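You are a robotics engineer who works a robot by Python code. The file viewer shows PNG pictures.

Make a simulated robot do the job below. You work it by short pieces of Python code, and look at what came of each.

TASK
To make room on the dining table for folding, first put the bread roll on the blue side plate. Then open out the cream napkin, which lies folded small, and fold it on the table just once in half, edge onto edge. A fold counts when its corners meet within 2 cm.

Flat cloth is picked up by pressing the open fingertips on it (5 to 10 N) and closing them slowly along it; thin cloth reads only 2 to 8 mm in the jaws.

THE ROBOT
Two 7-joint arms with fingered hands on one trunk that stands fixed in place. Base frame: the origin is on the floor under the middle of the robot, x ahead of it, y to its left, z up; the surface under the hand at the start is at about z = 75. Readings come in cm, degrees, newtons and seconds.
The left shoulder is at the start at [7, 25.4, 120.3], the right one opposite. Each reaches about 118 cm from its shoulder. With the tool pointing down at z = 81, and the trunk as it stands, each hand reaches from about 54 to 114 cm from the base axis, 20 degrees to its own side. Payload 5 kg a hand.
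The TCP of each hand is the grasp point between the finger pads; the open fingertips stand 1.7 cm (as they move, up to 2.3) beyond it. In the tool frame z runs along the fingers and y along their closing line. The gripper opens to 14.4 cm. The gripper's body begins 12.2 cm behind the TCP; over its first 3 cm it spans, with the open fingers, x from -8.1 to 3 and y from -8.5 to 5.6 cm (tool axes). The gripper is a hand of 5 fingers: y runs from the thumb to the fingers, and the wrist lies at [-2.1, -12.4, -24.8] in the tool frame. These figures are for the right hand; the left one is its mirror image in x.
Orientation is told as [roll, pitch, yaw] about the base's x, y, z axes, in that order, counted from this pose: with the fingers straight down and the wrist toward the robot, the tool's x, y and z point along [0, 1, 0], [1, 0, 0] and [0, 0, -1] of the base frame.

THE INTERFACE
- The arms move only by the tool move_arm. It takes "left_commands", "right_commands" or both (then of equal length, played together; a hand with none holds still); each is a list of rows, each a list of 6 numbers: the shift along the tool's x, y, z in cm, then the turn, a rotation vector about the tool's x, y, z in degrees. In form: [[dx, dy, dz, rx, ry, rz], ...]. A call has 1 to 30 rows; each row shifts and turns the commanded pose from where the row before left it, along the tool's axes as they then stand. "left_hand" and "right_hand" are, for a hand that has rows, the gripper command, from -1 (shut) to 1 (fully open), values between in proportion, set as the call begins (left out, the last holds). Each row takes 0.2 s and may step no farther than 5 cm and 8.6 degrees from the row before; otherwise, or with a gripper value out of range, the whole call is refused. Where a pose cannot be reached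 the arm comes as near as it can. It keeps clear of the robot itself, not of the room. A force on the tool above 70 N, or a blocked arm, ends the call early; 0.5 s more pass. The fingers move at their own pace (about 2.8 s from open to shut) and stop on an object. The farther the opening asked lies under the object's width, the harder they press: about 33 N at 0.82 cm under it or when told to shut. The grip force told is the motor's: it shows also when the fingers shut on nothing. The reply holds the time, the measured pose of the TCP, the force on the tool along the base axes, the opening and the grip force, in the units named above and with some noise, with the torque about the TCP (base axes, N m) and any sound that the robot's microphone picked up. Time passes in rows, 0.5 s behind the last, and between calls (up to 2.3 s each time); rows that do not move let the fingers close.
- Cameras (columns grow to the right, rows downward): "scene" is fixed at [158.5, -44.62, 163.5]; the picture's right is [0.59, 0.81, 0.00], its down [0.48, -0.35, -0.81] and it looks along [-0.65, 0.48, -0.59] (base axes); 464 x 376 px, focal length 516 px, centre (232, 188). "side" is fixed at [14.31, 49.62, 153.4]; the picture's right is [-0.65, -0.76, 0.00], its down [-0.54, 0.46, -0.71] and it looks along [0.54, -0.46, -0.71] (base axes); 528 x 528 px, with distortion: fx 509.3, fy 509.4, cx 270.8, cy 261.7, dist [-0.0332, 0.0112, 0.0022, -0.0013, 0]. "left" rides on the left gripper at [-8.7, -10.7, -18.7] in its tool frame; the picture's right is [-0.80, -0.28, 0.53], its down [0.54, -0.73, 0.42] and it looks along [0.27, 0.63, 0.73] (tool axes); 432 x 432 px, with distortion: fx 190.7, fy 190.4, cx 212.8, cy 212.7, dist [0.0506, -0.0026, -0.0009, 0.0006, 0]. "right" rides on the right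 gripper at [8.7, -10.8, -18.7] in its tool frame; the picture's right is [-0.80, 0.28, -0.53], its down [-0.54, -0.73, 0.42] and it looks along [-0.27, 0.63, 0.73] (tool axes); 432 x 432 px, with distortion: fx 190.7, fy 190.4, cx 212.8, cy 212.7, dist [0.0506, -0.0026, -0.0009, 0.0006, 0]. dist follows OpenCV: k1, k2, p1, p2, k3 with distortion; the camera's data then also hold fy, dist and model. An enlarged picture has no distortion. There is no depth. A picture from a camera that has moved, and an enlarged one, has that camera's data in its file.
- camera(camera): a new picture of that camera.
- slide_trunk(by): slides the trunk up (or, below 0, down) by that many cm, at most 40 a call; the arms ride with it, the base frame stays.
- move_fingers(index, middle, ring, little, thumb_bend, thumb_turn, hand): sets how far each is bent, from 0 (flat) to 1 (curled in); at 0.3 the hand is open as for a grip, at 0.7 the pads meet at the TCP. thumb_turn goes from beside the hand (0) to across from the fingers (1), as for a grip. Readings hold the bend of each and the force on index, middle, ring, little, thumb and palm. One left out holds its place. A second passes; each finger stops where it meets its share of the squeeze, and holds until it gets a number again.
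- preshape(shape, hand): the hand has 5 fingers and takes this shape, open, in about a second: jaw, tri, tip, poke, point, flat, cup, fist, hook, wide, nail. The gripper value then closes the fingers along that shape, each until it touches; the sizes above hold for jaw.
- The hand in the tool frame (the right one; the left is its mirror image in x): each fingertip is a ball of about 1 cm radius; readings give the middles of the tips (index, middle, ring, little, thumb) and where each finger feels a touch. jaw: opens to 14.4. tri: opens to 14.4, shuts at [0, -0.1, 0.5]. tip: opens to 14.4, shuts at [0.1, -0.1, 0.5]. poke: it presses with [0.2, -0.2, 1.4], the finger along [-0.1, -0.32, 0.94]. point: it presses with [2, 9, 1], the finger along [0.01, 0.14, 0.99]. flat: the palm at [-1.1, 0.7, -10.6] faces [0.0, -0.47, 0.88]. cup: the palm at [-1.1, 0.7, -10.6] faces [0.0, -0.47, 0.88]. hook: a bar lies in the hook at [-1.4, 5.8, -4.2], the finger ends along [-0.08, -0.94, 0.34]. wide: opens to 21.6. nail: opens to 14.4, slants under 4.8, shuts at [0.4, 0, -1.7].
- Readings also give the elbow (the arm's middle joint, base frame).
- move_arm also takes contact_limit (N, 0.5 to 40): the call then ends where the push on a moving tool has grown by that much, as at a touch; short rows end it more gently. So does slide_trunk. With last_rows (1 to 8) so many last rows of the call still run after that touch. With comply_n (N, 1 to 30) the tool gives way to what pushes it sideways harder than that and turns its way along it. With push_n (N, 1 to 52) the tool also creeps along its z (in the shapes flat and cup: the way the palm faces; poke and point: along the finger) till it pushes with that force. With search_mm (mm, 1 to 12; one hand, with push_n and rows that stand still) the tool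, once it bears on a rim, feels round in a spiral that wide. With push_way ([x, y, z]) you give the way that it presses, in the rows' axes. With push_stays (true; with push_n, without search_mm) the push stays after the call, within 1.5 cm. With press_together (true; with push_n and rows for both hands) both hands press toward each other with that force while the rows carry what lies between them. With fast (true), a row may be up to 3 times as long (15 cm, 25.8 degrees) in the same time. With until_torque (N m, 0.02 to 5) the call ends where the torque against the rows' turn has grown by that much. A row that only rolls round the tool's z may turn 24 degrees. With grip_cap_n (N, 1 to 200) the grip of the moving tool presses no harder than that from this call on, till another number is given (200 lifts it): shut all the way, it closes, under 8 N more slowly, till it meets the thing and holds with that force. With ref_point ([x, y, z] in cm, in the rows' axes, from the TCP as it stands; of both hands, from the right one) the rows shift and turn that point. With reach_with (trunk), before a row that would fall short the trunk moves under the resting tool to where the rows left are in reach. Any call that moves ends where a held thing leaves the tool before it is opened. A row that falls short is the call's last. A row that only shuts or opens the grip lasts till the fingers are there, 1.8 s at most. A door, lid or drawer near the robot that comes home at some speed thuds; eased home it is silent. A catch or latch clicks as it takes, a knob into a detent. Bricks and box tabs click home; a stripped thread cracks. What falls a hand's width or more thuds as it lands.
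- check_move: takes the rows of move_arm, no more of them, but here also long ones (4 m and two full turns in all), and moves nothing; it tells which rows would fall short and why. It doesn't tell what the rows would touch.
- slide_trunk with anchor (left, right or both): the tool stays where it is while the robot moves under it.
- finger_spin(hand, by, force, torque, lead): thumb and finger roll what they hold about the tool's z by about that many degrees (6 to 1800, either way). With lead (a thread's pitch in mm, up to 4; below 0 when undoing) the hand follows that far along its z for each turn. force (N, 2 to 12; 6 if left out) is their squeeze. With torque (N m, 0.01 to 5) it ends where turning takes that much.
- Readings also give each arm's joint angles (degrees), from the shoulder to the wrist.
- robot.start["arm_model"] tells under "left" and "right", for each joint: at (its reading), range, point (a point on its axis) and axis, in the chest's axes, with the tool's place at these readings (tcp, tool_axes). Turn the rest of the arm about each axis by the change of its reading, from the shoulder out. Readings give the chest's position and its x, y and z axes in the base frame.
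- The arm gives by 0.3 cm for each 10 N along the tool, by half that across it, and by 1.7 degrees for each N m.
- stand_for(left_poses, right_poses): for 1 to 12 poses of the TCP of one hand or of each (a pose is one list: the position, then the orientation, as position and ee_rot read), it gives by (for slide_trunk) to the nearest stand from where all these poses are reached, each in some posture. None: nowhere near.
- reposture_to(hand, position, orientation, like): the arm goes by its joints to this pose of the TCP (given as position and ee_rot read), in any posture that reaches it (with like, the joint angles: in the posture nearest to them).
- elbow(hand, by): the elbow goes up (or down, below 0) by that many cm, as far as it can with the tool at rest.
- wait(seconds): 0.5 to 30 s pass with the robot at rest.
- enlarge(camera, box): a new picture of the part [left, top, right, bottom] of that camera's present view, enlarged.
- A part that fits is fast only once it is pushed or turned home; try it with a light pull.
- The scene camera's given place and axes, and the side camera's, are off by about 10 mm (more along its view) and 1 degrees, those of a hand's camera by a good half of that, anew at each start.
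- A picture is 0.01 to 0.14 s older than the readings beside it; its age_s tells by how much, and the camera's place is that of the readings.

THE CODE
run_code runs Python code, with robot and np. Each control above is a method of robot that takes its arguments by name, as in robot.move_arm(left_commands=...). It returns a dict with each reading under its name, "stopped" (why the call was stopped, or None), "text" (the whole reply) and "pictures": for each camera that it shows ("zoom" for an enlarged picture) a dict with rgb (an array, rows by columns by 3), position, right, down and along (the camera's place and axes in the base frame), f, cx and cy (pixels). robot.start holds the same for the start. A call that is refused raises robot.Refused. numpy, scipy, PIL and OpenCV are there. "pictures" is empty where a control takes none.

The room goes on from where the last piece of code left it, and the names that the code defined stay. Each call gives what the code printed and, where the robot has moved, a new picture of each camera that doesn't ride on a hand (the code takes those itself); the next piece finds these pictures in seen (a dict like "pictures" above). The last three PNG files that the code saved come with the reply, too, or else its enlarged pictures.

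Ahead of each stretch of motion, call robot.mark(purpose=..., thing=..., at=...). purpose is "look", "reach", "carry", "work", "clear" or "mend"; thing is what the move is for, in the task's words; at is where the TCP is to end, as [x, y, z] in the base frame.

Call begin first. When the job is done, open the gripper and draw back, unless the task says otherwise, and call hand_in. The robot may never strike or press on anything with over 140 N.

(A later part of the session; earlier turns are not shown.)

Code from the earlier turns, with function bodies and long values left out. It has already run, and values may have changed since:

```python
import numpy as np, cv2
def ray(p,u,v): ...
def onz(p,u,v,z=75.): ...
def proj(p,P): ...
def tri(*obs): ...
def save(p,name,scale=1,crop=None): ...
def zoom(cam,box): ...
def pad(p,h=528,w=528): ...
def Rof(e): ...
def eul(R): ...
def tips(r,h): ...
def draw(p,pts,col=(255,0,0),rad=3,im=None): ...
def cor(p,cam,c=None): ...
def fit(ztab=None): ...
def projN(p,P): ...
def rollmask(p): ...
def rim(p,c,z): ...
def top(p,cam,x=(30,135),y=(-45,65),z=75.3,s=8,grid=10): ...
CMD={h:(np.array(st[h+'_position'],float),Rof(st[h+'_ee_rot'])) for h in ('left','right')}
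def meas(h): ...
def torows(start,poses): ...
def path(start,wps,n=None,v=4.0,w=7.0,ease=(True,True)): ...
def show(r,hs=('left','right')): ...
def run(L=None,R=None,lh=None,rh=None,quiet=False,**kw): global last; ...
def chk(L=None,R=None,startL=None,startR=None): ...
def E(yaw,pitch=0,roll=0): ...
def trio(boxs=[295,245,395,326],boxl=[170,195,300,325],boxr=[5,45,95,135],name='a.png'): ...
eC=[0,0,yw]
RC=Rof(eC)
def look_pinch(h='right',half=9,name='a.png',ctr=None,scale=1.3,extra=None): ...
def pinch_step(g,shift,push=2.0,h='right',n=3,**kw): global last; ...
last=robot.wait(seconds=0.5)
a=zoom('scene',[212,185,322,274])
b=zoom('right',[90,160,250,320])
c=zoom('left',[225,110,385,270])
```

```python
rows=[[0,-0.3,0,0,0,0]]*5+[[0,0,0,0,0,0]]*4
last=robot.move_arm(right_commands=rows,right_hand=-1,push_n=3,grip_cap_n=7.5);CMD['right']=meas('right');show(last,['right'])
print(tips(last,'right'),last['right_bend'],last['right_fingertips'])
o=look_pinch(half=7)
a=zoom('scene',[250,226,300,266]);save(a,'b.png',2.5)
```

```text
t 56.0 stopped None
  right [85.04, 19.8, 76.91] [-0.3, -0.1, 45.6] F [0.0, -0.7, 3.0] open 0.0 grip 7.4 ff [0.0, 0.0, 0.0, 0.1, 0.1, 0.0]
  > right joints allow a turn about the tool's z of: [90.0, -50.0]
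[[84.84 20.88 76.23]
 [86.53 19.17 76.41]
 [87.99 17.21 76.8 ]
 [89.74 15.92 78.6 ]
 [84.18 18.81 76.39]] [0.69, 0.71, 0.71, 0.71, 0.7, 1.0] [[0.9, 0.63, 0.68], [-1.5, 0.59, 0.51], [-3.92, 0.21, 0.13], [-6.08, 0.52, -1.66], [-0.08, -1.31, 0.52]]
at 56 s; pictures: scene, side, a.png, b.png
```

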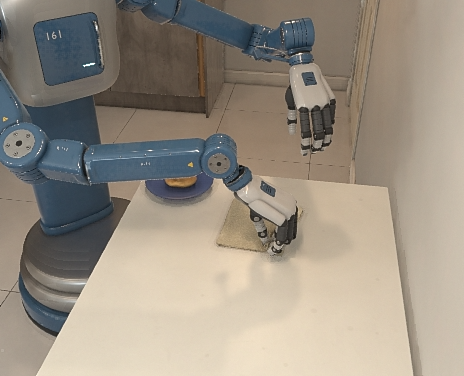

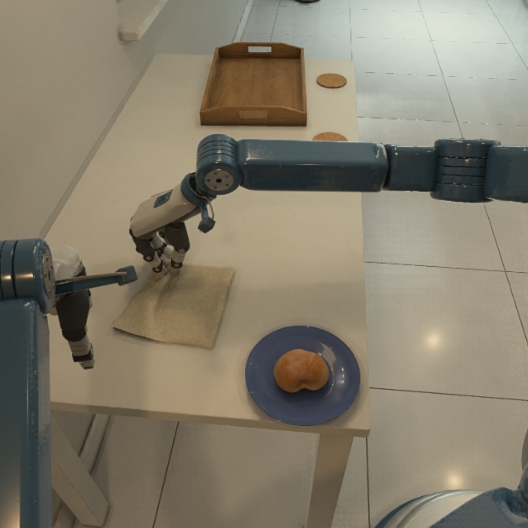

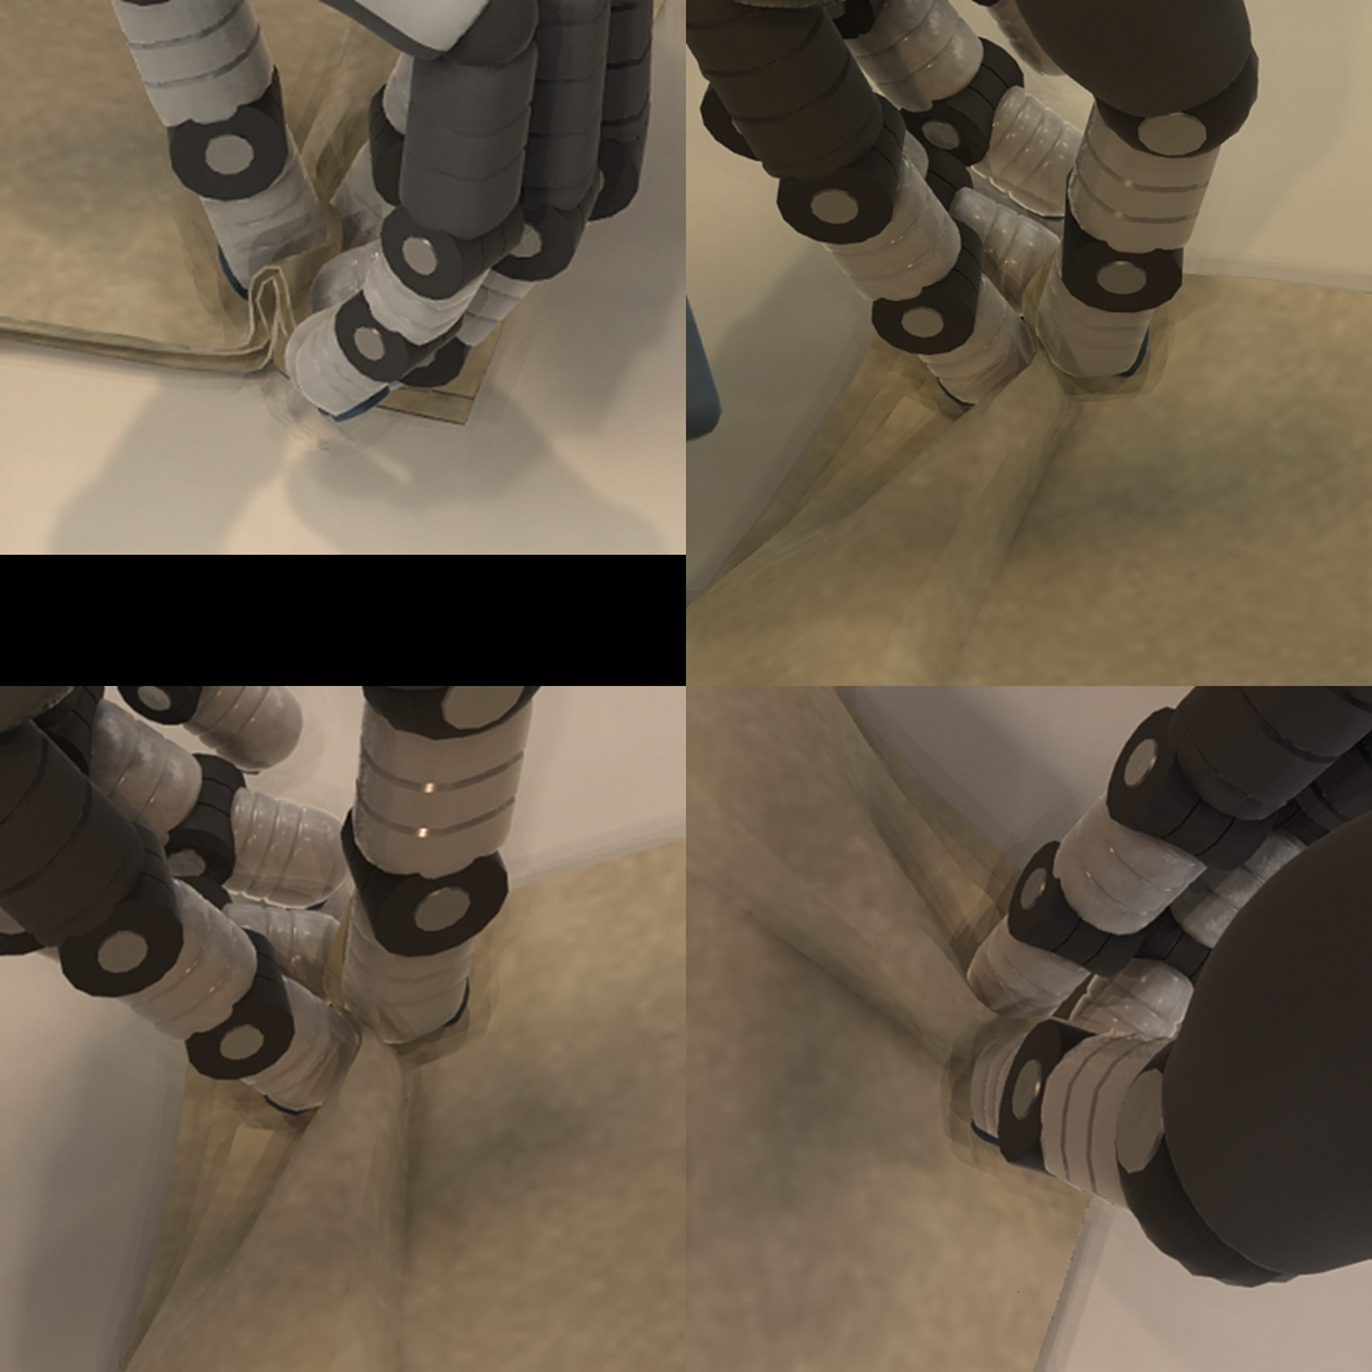

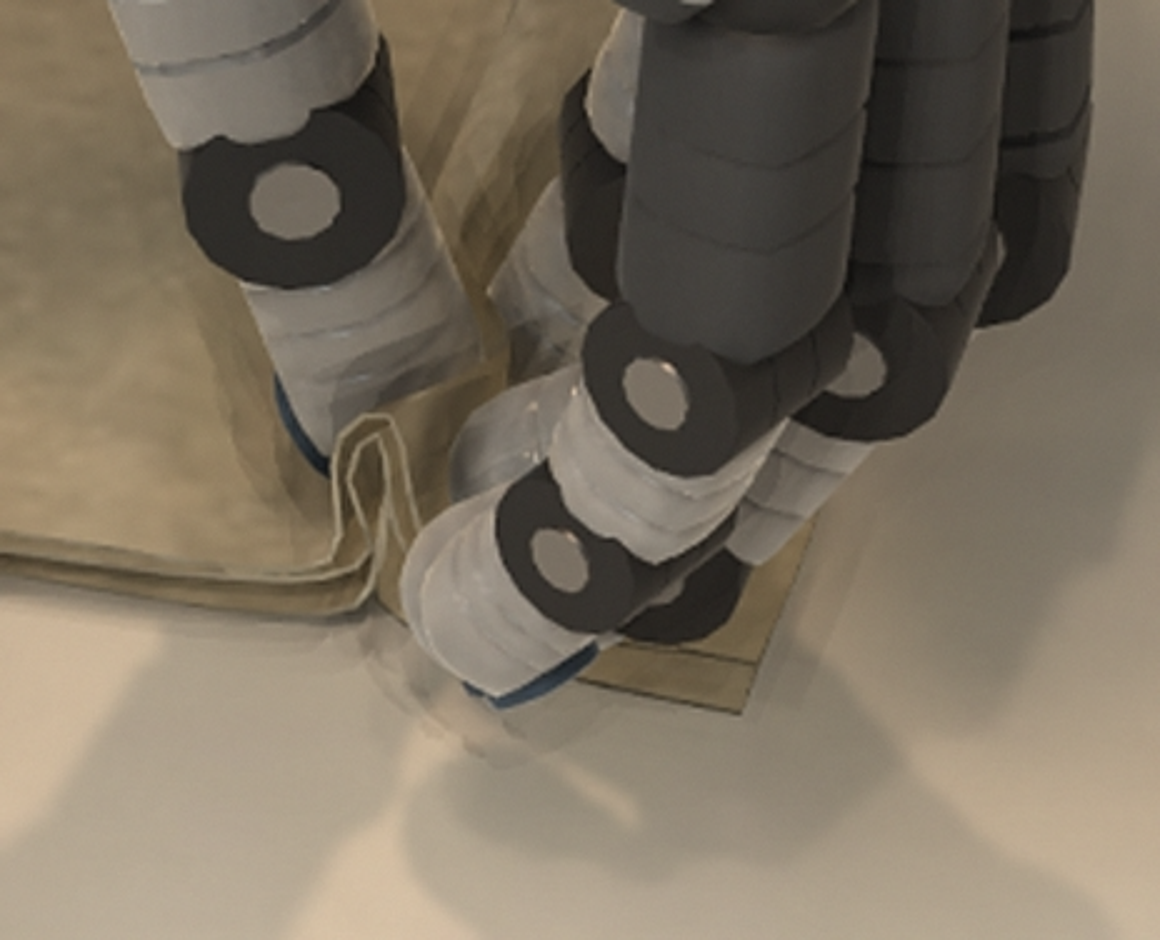

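```python
p0=CMD['right'][0].copy();vv=RC[:,1]
run(R=path(CMD['right'],[(p0+[0,0,1.5],eC),(p0+[0,0,5]-0.8*vv,eC)],n=6))
o=look_pinch(half=13,ctr=[84,21,78])
```

```text
t 57.7 stopped None
  right [84.37, 19.26, 81.84] [0.4, 0.1, 45.5] F [0.0, -0.2, 0.3] open 0.0 grip 7.6 ff [0.0, 0.0, 0.1, 0.0, 0.0, 0.0]
  > right joints allow a turn about the tool's z of: [100.0, -60.0]
at 58 s; pictures: scene, side, a.png
```

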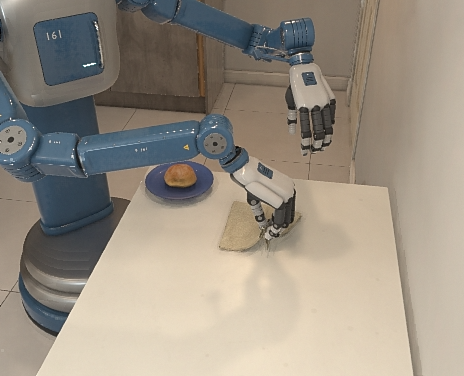

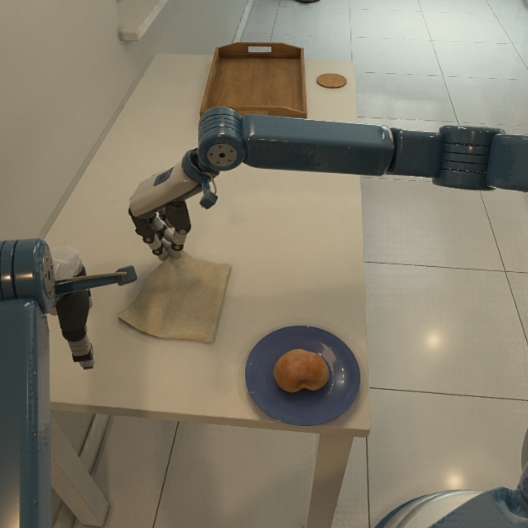

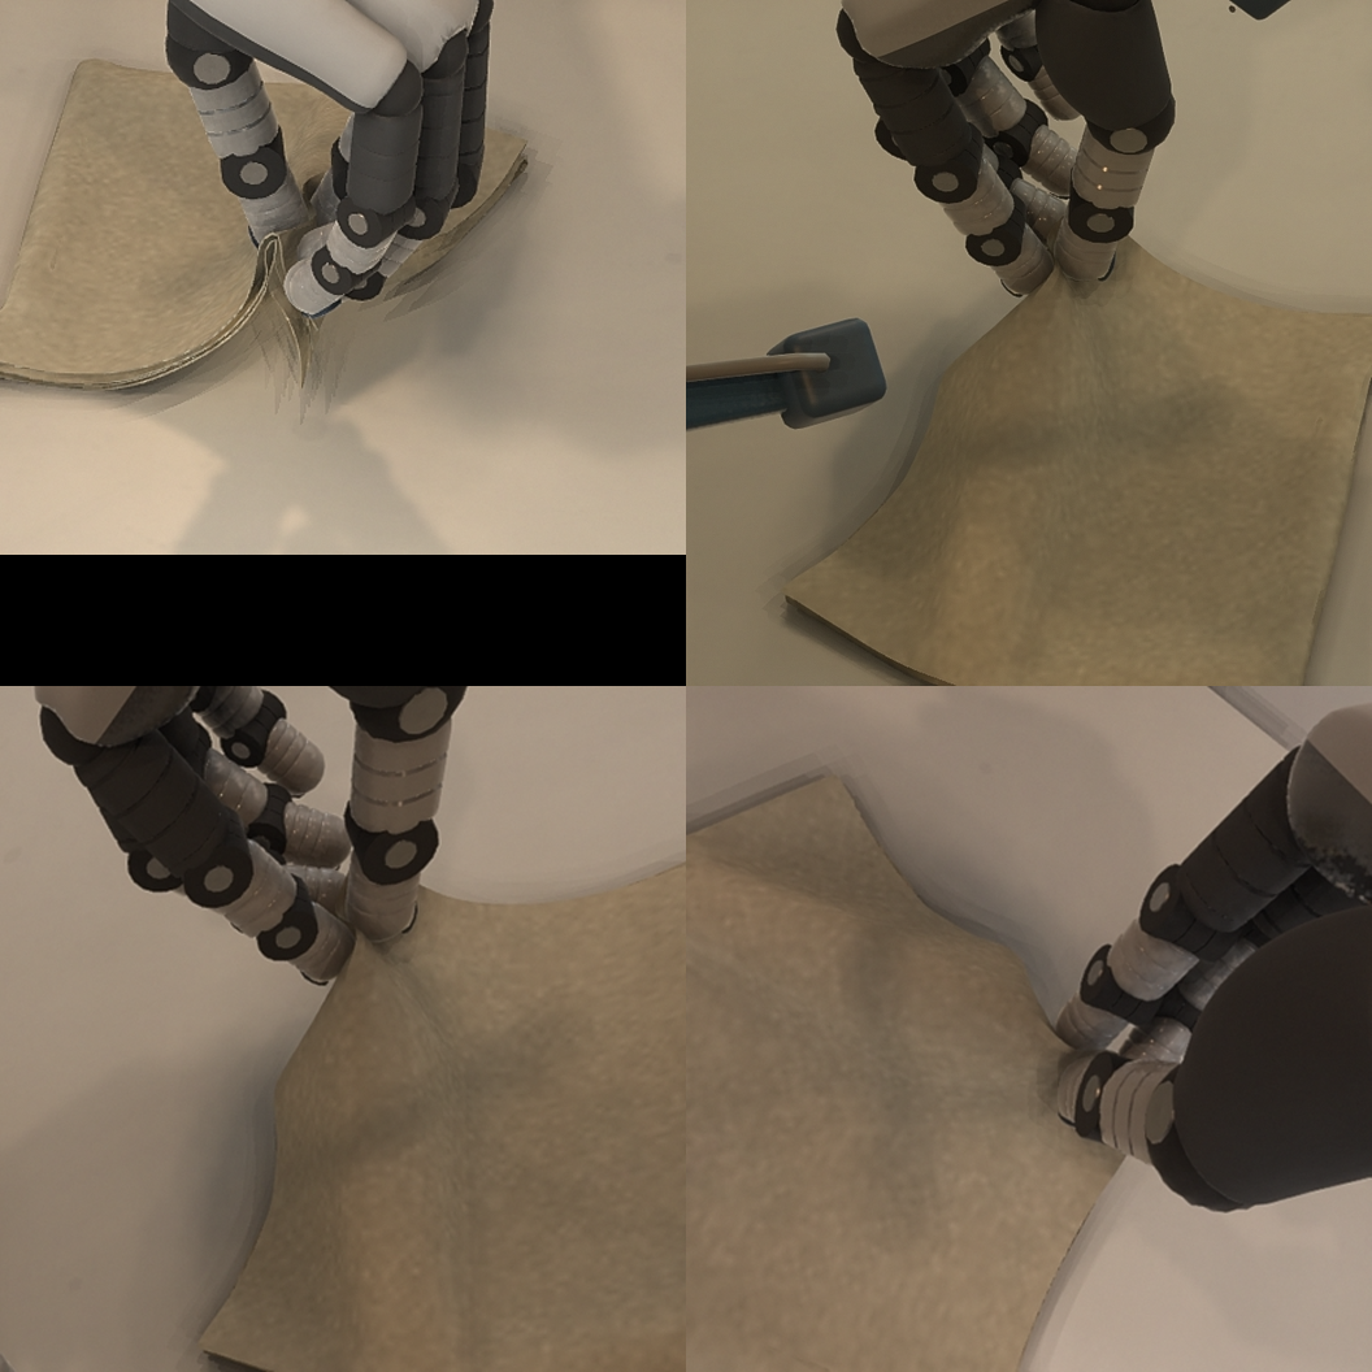

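```python
a=zoom('scene',[240,215,290,256]);save(a,'a.png',3)
a=zoom('scene',[210,185,320,274]);save(a,'b.png',2.5)
```

```text
at 58 s; pictures: a.png, b.png
```

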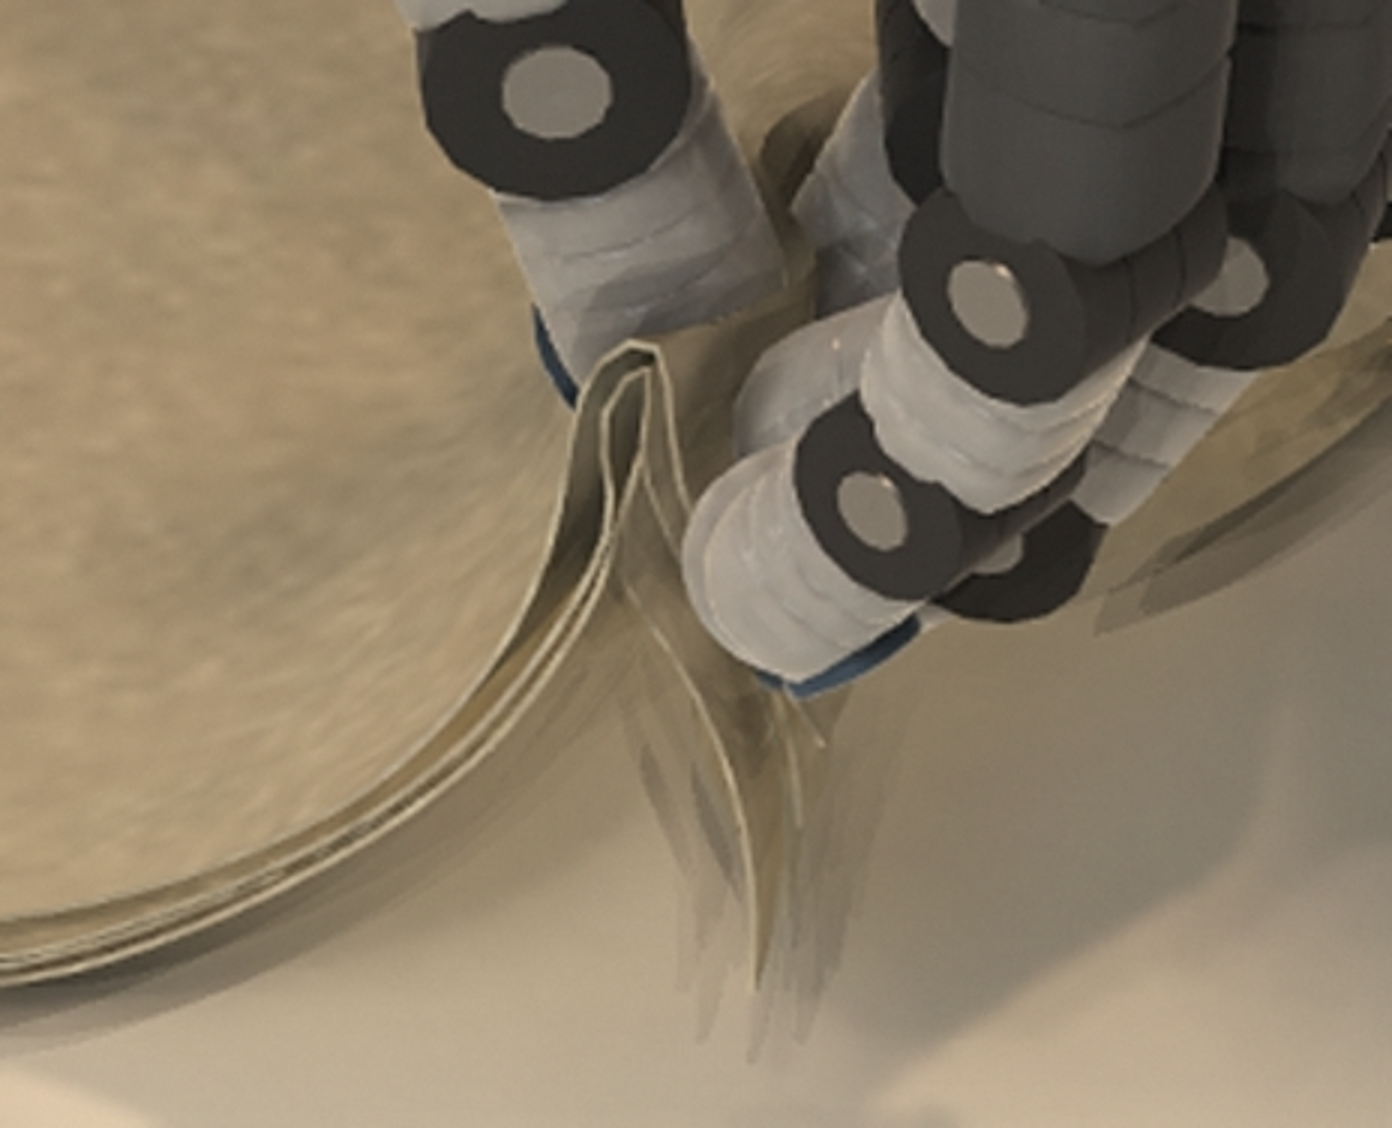

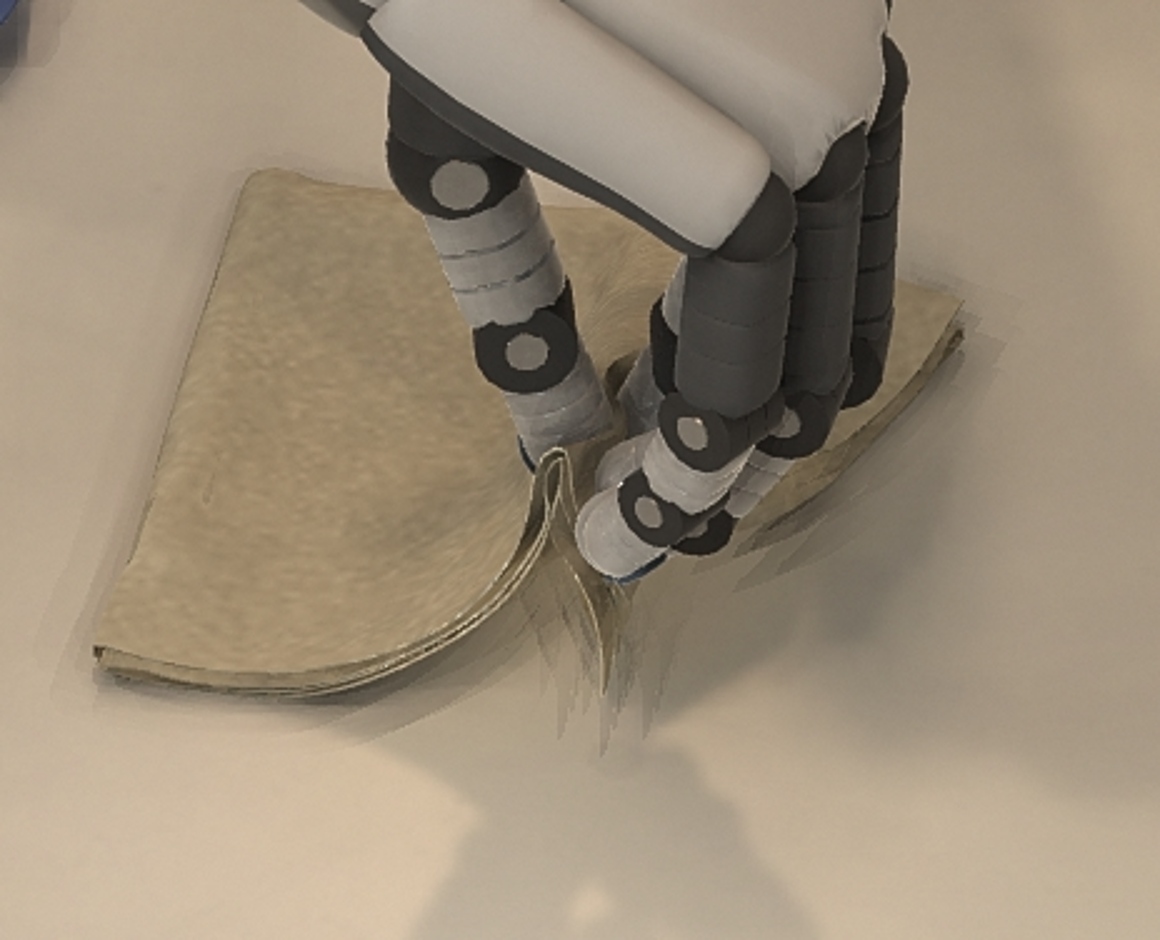

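```python
p0=CMD['right'][0].copy();uu=-RC[:,0]
eT=[0,-25,45.5]
robot.mark(purpose='work',thing='cream napkin',at=[83.6,18.4,77.6])
pe=np.r_[(p0-1.2*vv)[:2],77.6]
run(R=path(CMD['right'],[(p0+0.8*vv+[0,0,-0.8],[0,-18,45.5]),(np.r_[(p0+0.2*vv)[:2],79.3],[0,-24,45.5]),(pe,eT)],n=9))
print(tips(last,'right'))
o=look_pinch(half=8,ctr=[86,21,76])
a=zoom('scene',[255,222,305,262]);save(a,'b.png',2.5)
```

```text
t 60.0 stopped None
  right [83.63, 18.37, 77.64] [0.3, -24.9, 45.2] F [-0.9, -0.4, 1.0] open 0.0 grip 7.3 ff [0.0, 0.0, 0.0, 0.1, 0.0, 0.0]
  > right joints allow a turn about the tool's z of: [70.0, -20.0]
[[83.59 19.61 77.29]
 [85.2  17.9  77.32]
 [86.59 15.79 77.59]
 [87.8  13.93 79.34]
 [83.   17.63 76.62]]
at 60 s; pictures: scene, side, a.png, b.png
```

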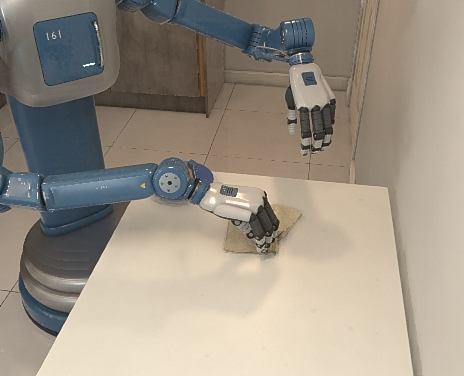

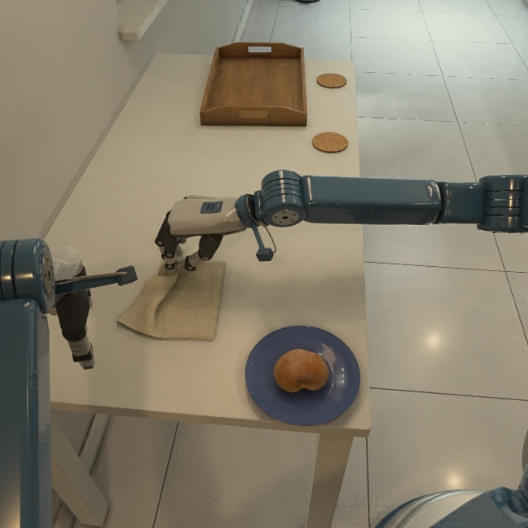

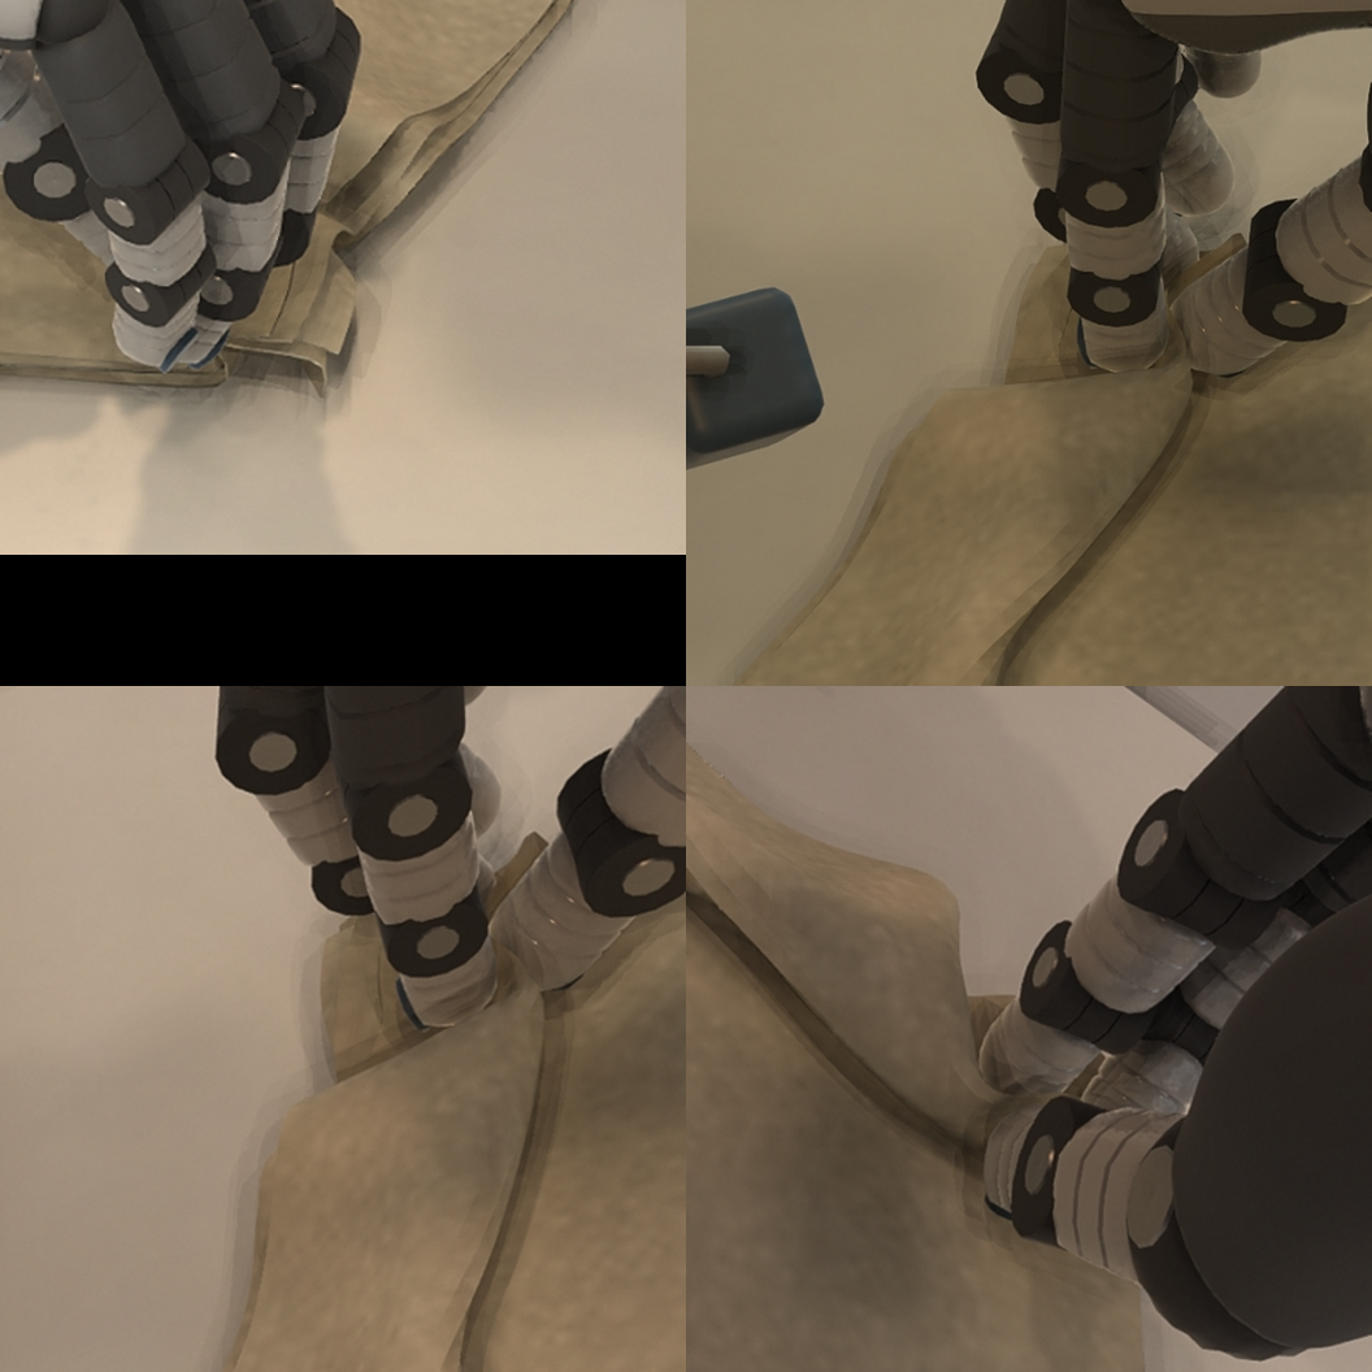

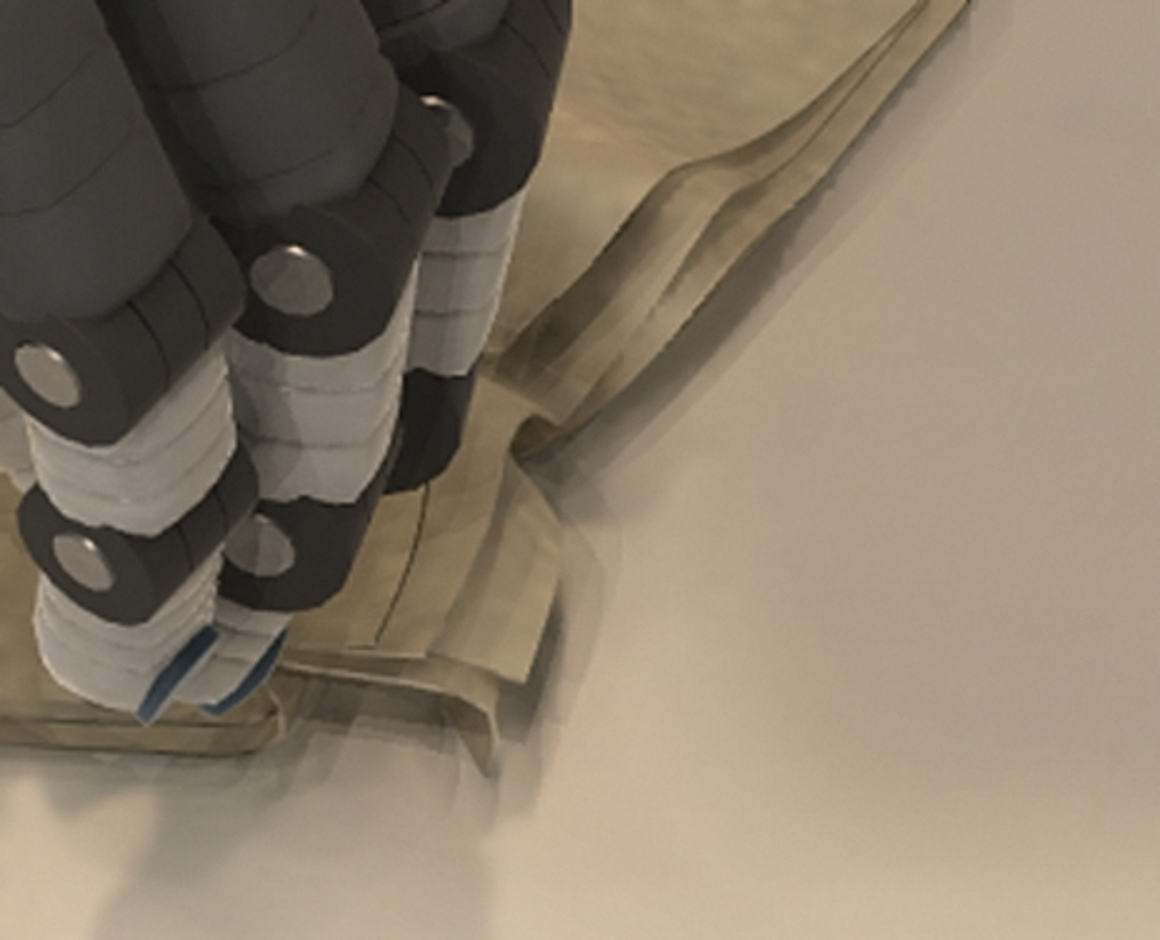

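```python
sa=cor(a,'scene');k=1.3*528/432;la=cor(o['left'],'left');da=cor(o['side'],'side')
print('L3 corner',tri((sa,527/2.5,682/2.5),(la,326/k,(937-686)/k)), tri((sa,527/2.5,682/2.5),(da,(1036-686)/1.3,262/1.3)))
for n_,q in dict(L1c=(378,645),L2c=(428,657),L3c=(527,682),L3m=(548,600),L3p=(560,520),L2p=(505,470),L1p=(428,490),L4c=(493,778)).items():
    print(n_,[ (onz(sa,q[0]/2.5,q[1]/2.5,z)) for z in (75.2,76.0)])
print(np.array(last['right_position'])@vv,np.array(last['right_position'])@uu,vv,uu)
lz=zoom('left',[232,160,292,220]);save(lz,'a.png',2.5)
sz=zoom('side',[125,235,213,323]);save(sz,'b.png',2)
```

```text
L3 corner (array([88.14, 19.14, 76.22]), [0.03, 0.03]) (array([88.04, 19.39, 76.05]), [0.15, 0.15])
L1c [array([85.91, 18.93, 75.2 ]), array([86.57, 18.36, 76.  ])]
L2c [array([86.37, 19.25, 75.2 ]), array([87.03, 18.67, 76.  ])]
L3c [array([87.29, 19.87, 75.2 ]), array([87.94, 19.28, 76.  ])]
L3m [array([86.42, 20.88, 75.2 ]), array([87.08, 20.28, 76.  ])]
L3p [array([85.51, 21.8 , 75.2 ]), array([86.17, 21.2 , 76.  ])]
L2p [array([84.53, 21.83, 75.2 ]), array([85.2 , 21.23, 76.  ])]
L1p [array([84.29, 20.94, 75.2 ]), array([84.97, 20.34, 76.  ])]
L4c [array([88.24, 18.62, 75.2 ]), array([88.88, 18.05, 76.  ])]
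71.71945252435884 46.77343187757594 [0.7  0.71 0.  ] [ 0.71 -0.7  -0.  ]
at 60 s; pictures: a.png, b.png
```

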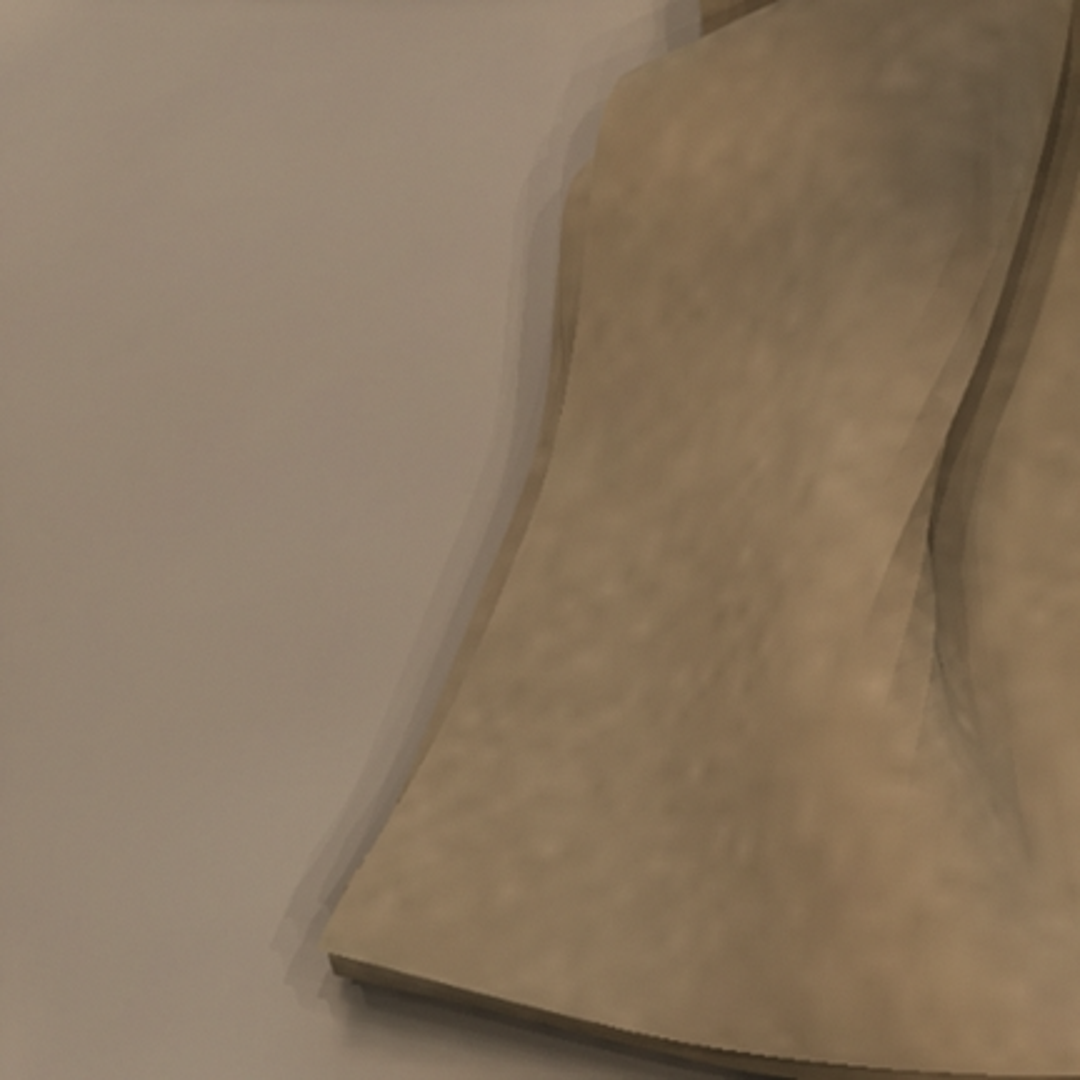

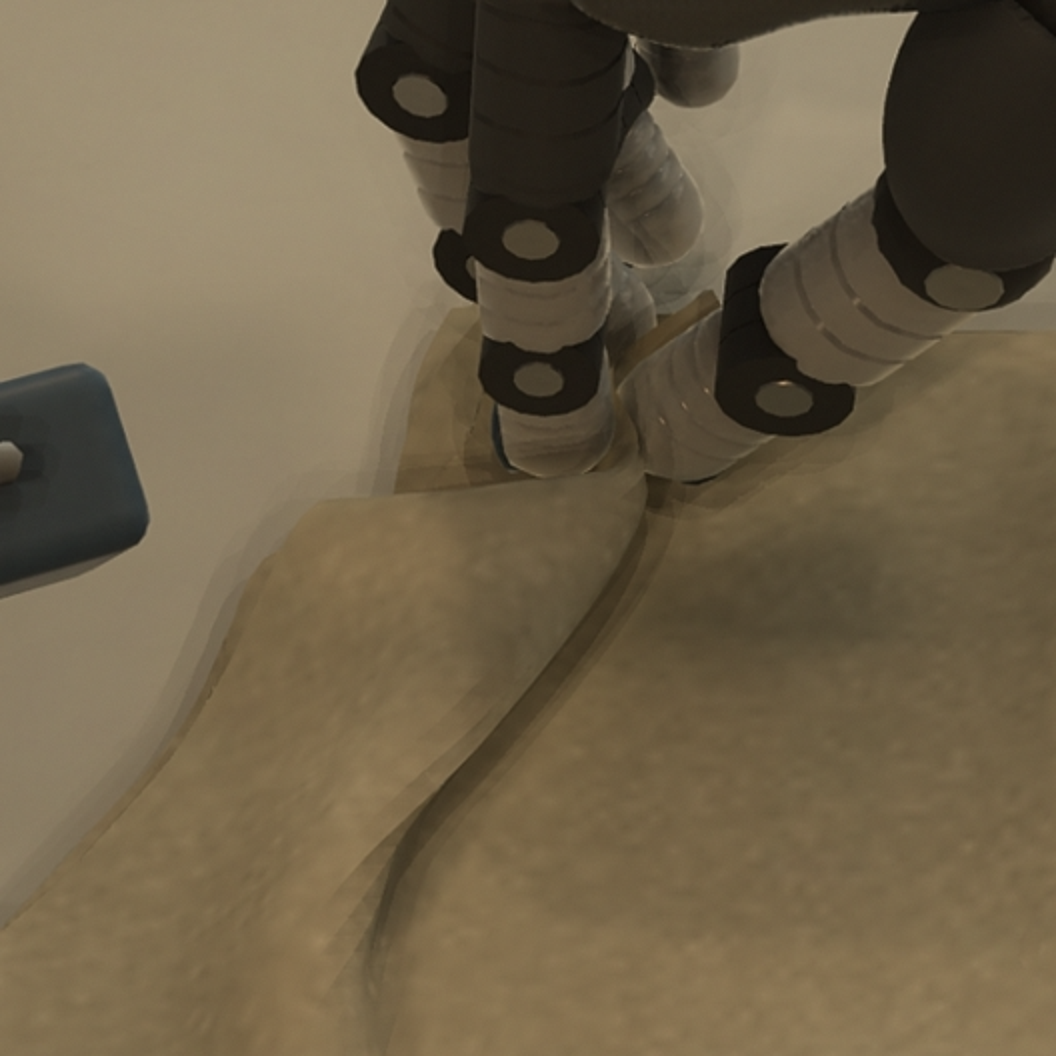

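```python
robot.mark(purpose='reach',thing='cream napkin',at=[87.3,20.6,77.3])
last=robot.preshape(shape='poke',hand='left');show(last,['left']);print(last['left_fingertips'],last['left_bend'])
ePin=[-25,-18,-60];RP=Rof(ePin)
ft=np.array(last['left_fingertips'])
print('tips rel. index (base):',(ft-ft[0])@RP.T)
def uvp(u,v,z): return u*uu+v*vv+[0,0,z]
print(np.array([88.1,19.2,0])@uu,np.array([88.1,19.2,0])@vv)
Pp=uvp(48.15,75.05,76.3);print(Pp)
tcp=Pp-RP@ft[0];print('tcp',tcp,'wrist',tcp+RP@[2.1,-12.4,-24.8],'cam',tcp+RP@[-8.7,-10.7,-18.7])
pr,Rr=meas('right');print('right cam',pr+Rr@[8.7,-10.8,-18.7],'wrist',pr+Rr@[-2.1,-12.4,-24.8])
chk(L=[(tcp+4*vv-3*uu+[0,0,7],ePin),(tcp+1*vv+[0,0,2.5],ePin),(tcp,ePin)])
a=zoom('scene',[270,85,370,166]);save(a,'a.png',2)
```

```text
t 61.6 stopped None
  left [68.99, 41.97, 90.85] [0.0, -0.1, -19.7] F [0.3, 0.6, 0.3] open 0.0 grip 0.1 ff [0.0, 0.1, 0.1, 0.1, 0.0, 0.0]
[[-0.3, 0.7, 0.6], [1.3, -0.55, -6.01], [3.49, -1.09, -7.06], [5.44, -1.25, -8.34], [-5.73, 5.14, -4.15]] [0.69, 0.9, 0.92, 0.94, 0.0, 0.1]
tips rel. index (base): [[ 0.    0.    0.  ]
 [ 2.26  4.57  4.67]
 [ 4.1   6.24  4.53]
 [ 5.97  7.62  4.8 ]
 [-1.43 -3.35  7.65]]
49.37990669592626 75.44451480857714
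[86.95 19.78 76.3 ]
tcp [87.   20.73 76.48] wrist [88.5  42.91 93.18] cam [78.74 35.07 92.79]
right cam [64.99 11.81 89.94] wrist [69.88  1.34 94.72]
every row is in reach
left fingertips at the last pose, as now bent (base frame): [[87.0, 19.8, 76.3], [89.2, 24.3, 81.0], [91.1, 26.0, 80.9], [92.9, 27.3, 81.1], [85.6, 16.4, 84.0]]
at 62 s; pictures: scene, side, a.png
```

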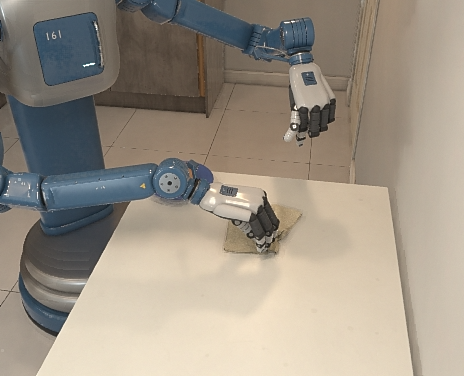

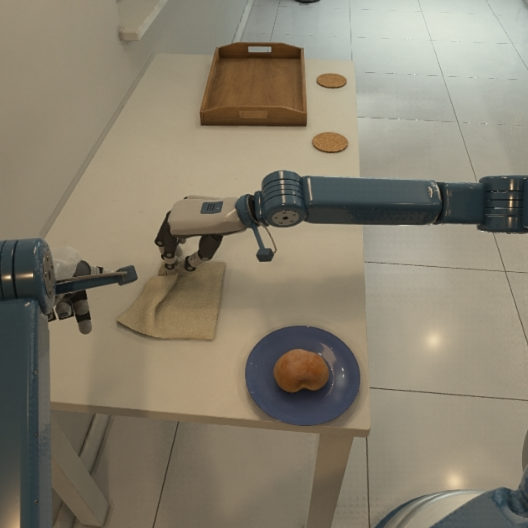

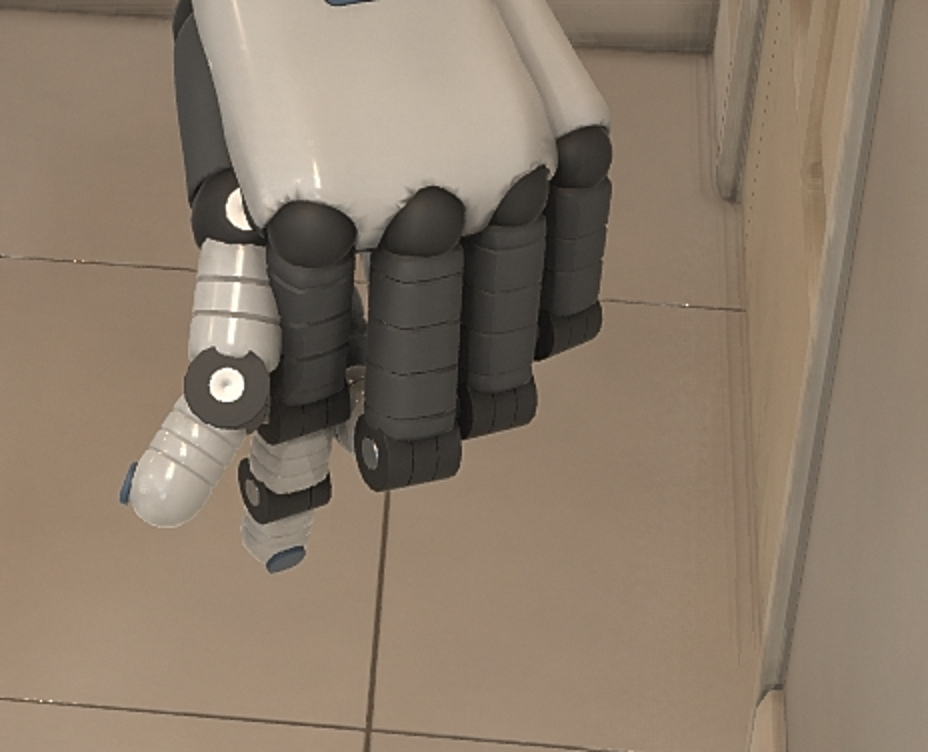

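```python
last=robot.wait(seconds=1.0);print(last['left_fingertips'],last['left_bend'])
a=zoom('scene',[270,85,370,166]);save(a,'a.png',2)
```

```text
[[-0.64, -1.27, -0.09], [1.22, -0.49, -6.7], [3.5, -1.04, -7.81], [5.26, -1.23, -8.78], [-2.44, 1.44, -5.51]] [0.74, 0.93, 0.95, 0.96, 1.0, 0.84]
at 63 s; pictures: scene, side, a.png
```

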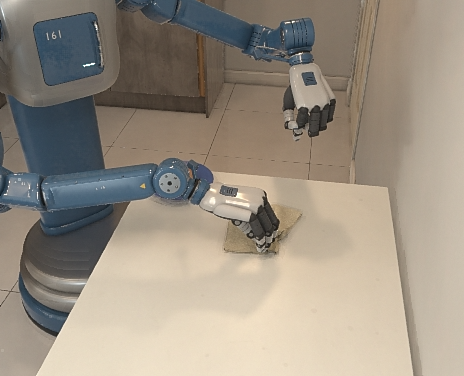

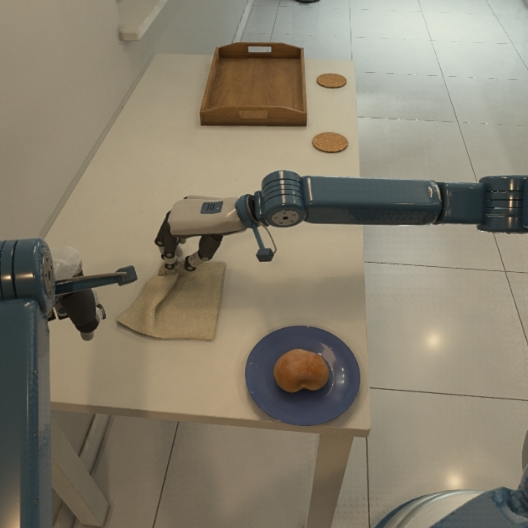

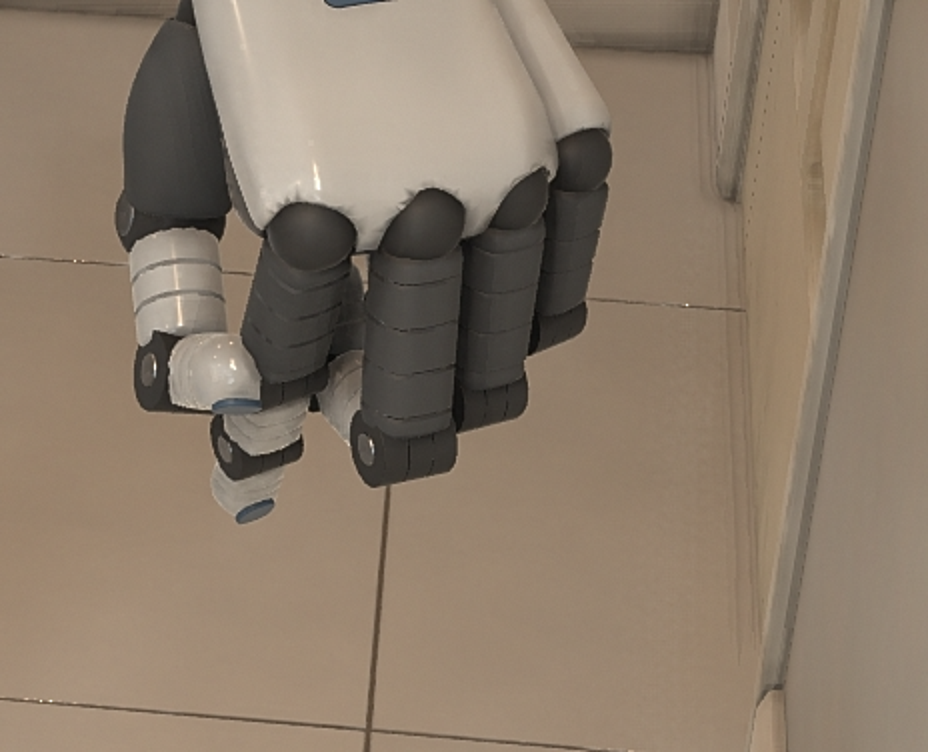

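```python
last=robot.wait(seconds=1.0);print(last['left_fingertips'],last['left_bend'])
ft=np.array(last['left_fingertips'])
for e in ([-25,-18,-60],[-30,-15,-60],[-30,-10,-55]):
    RP=Rof(e);d=(ft-ft[0])@RP.T
    print(e,'tips rel index u,v,z\n',np.c_[d@uu,d@vv,d[:,2]])
    tcp=Pp-RP@ft[0];print('tcp',tcp,'wrist',tcp+RP@[2.1,-12.4,-24.8])
    for nm,q in dict(midknuckle=[1.7,4.5,-2.8],idxknuckle=[-0.8,2.5,-4],thumbjoint=[-2.5,-2,-4.5],littlekn=[6.8,3,-5.5]).items():
        w=tcp+RP@q;print('  ',nm,round(w@uu,1),round(w@vv,1),round(w[2],1))
```

```text
[[-0.64, -1.27, -0.09], [1.22, -0.49, -6.7], [3.5, -1.04, -7.81], [5.26, -1.23, -8.78], [-2.44, 1.44, -5.51]] [0.74, 0.93, 0.95, 0.96, 1.0, 0.84]
[-25, -18, -60] tips rel index u,v,z
 [[0.   0.   0.  ]
 [0.36 4.55 5.19]
 [0.52 7.13 5.06]
 [0.84 9.13 5.13]
 [0.97 0.41 6.23]]
tcp [88.07 18.91 76.36] wrist [89.57 41.09 93.06]
   midknuckle 53.9 76.9 79.5
   idxknuckle 50.9 75.8 80.9
   thumbjoint 46.1 75.8 80.6
   littlekn 54.0 82.8 79.3
[-30, -15, -60] tips rel index u,v,z
 [[0.   0.   0.  ]
 [0.84 4.87 4.83]
 [1.05 7.43 4.52]
 [1.42 9.42 4.43]
 [1.43 0.8  6.1 ]]
tcp [88.05 18.88 76.24] wrist [91.73 40.94 92.77]
   midknuckle 54.1 76.9 78.9
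   idxknuckle 51.3 76.1 80.6
   thumbjoint 46.4 76.1 80.7
   littlekn 54.3 82.8 78.3
[-30, -10, -55] tips rel index u,v,z
 [[0.   0.   0.  ]
 [0.83 4.85 4.86]
 [0.79 7.43 4.59]
 [0.98 9.43 4.51]
 [1.88 0.82 5.98]]
tcp [88.12 18.99 76.13] wrist [90.73 40.06 94.09]
   midknuckle 54.2 77.4 78.5
   idxknuckle 51.5 76.3 80.4
   thumbjoint 46.7 75.9 80.9
   littlekn 53.8 83.3 78.0
at 64 s; pictures: scene, side
```

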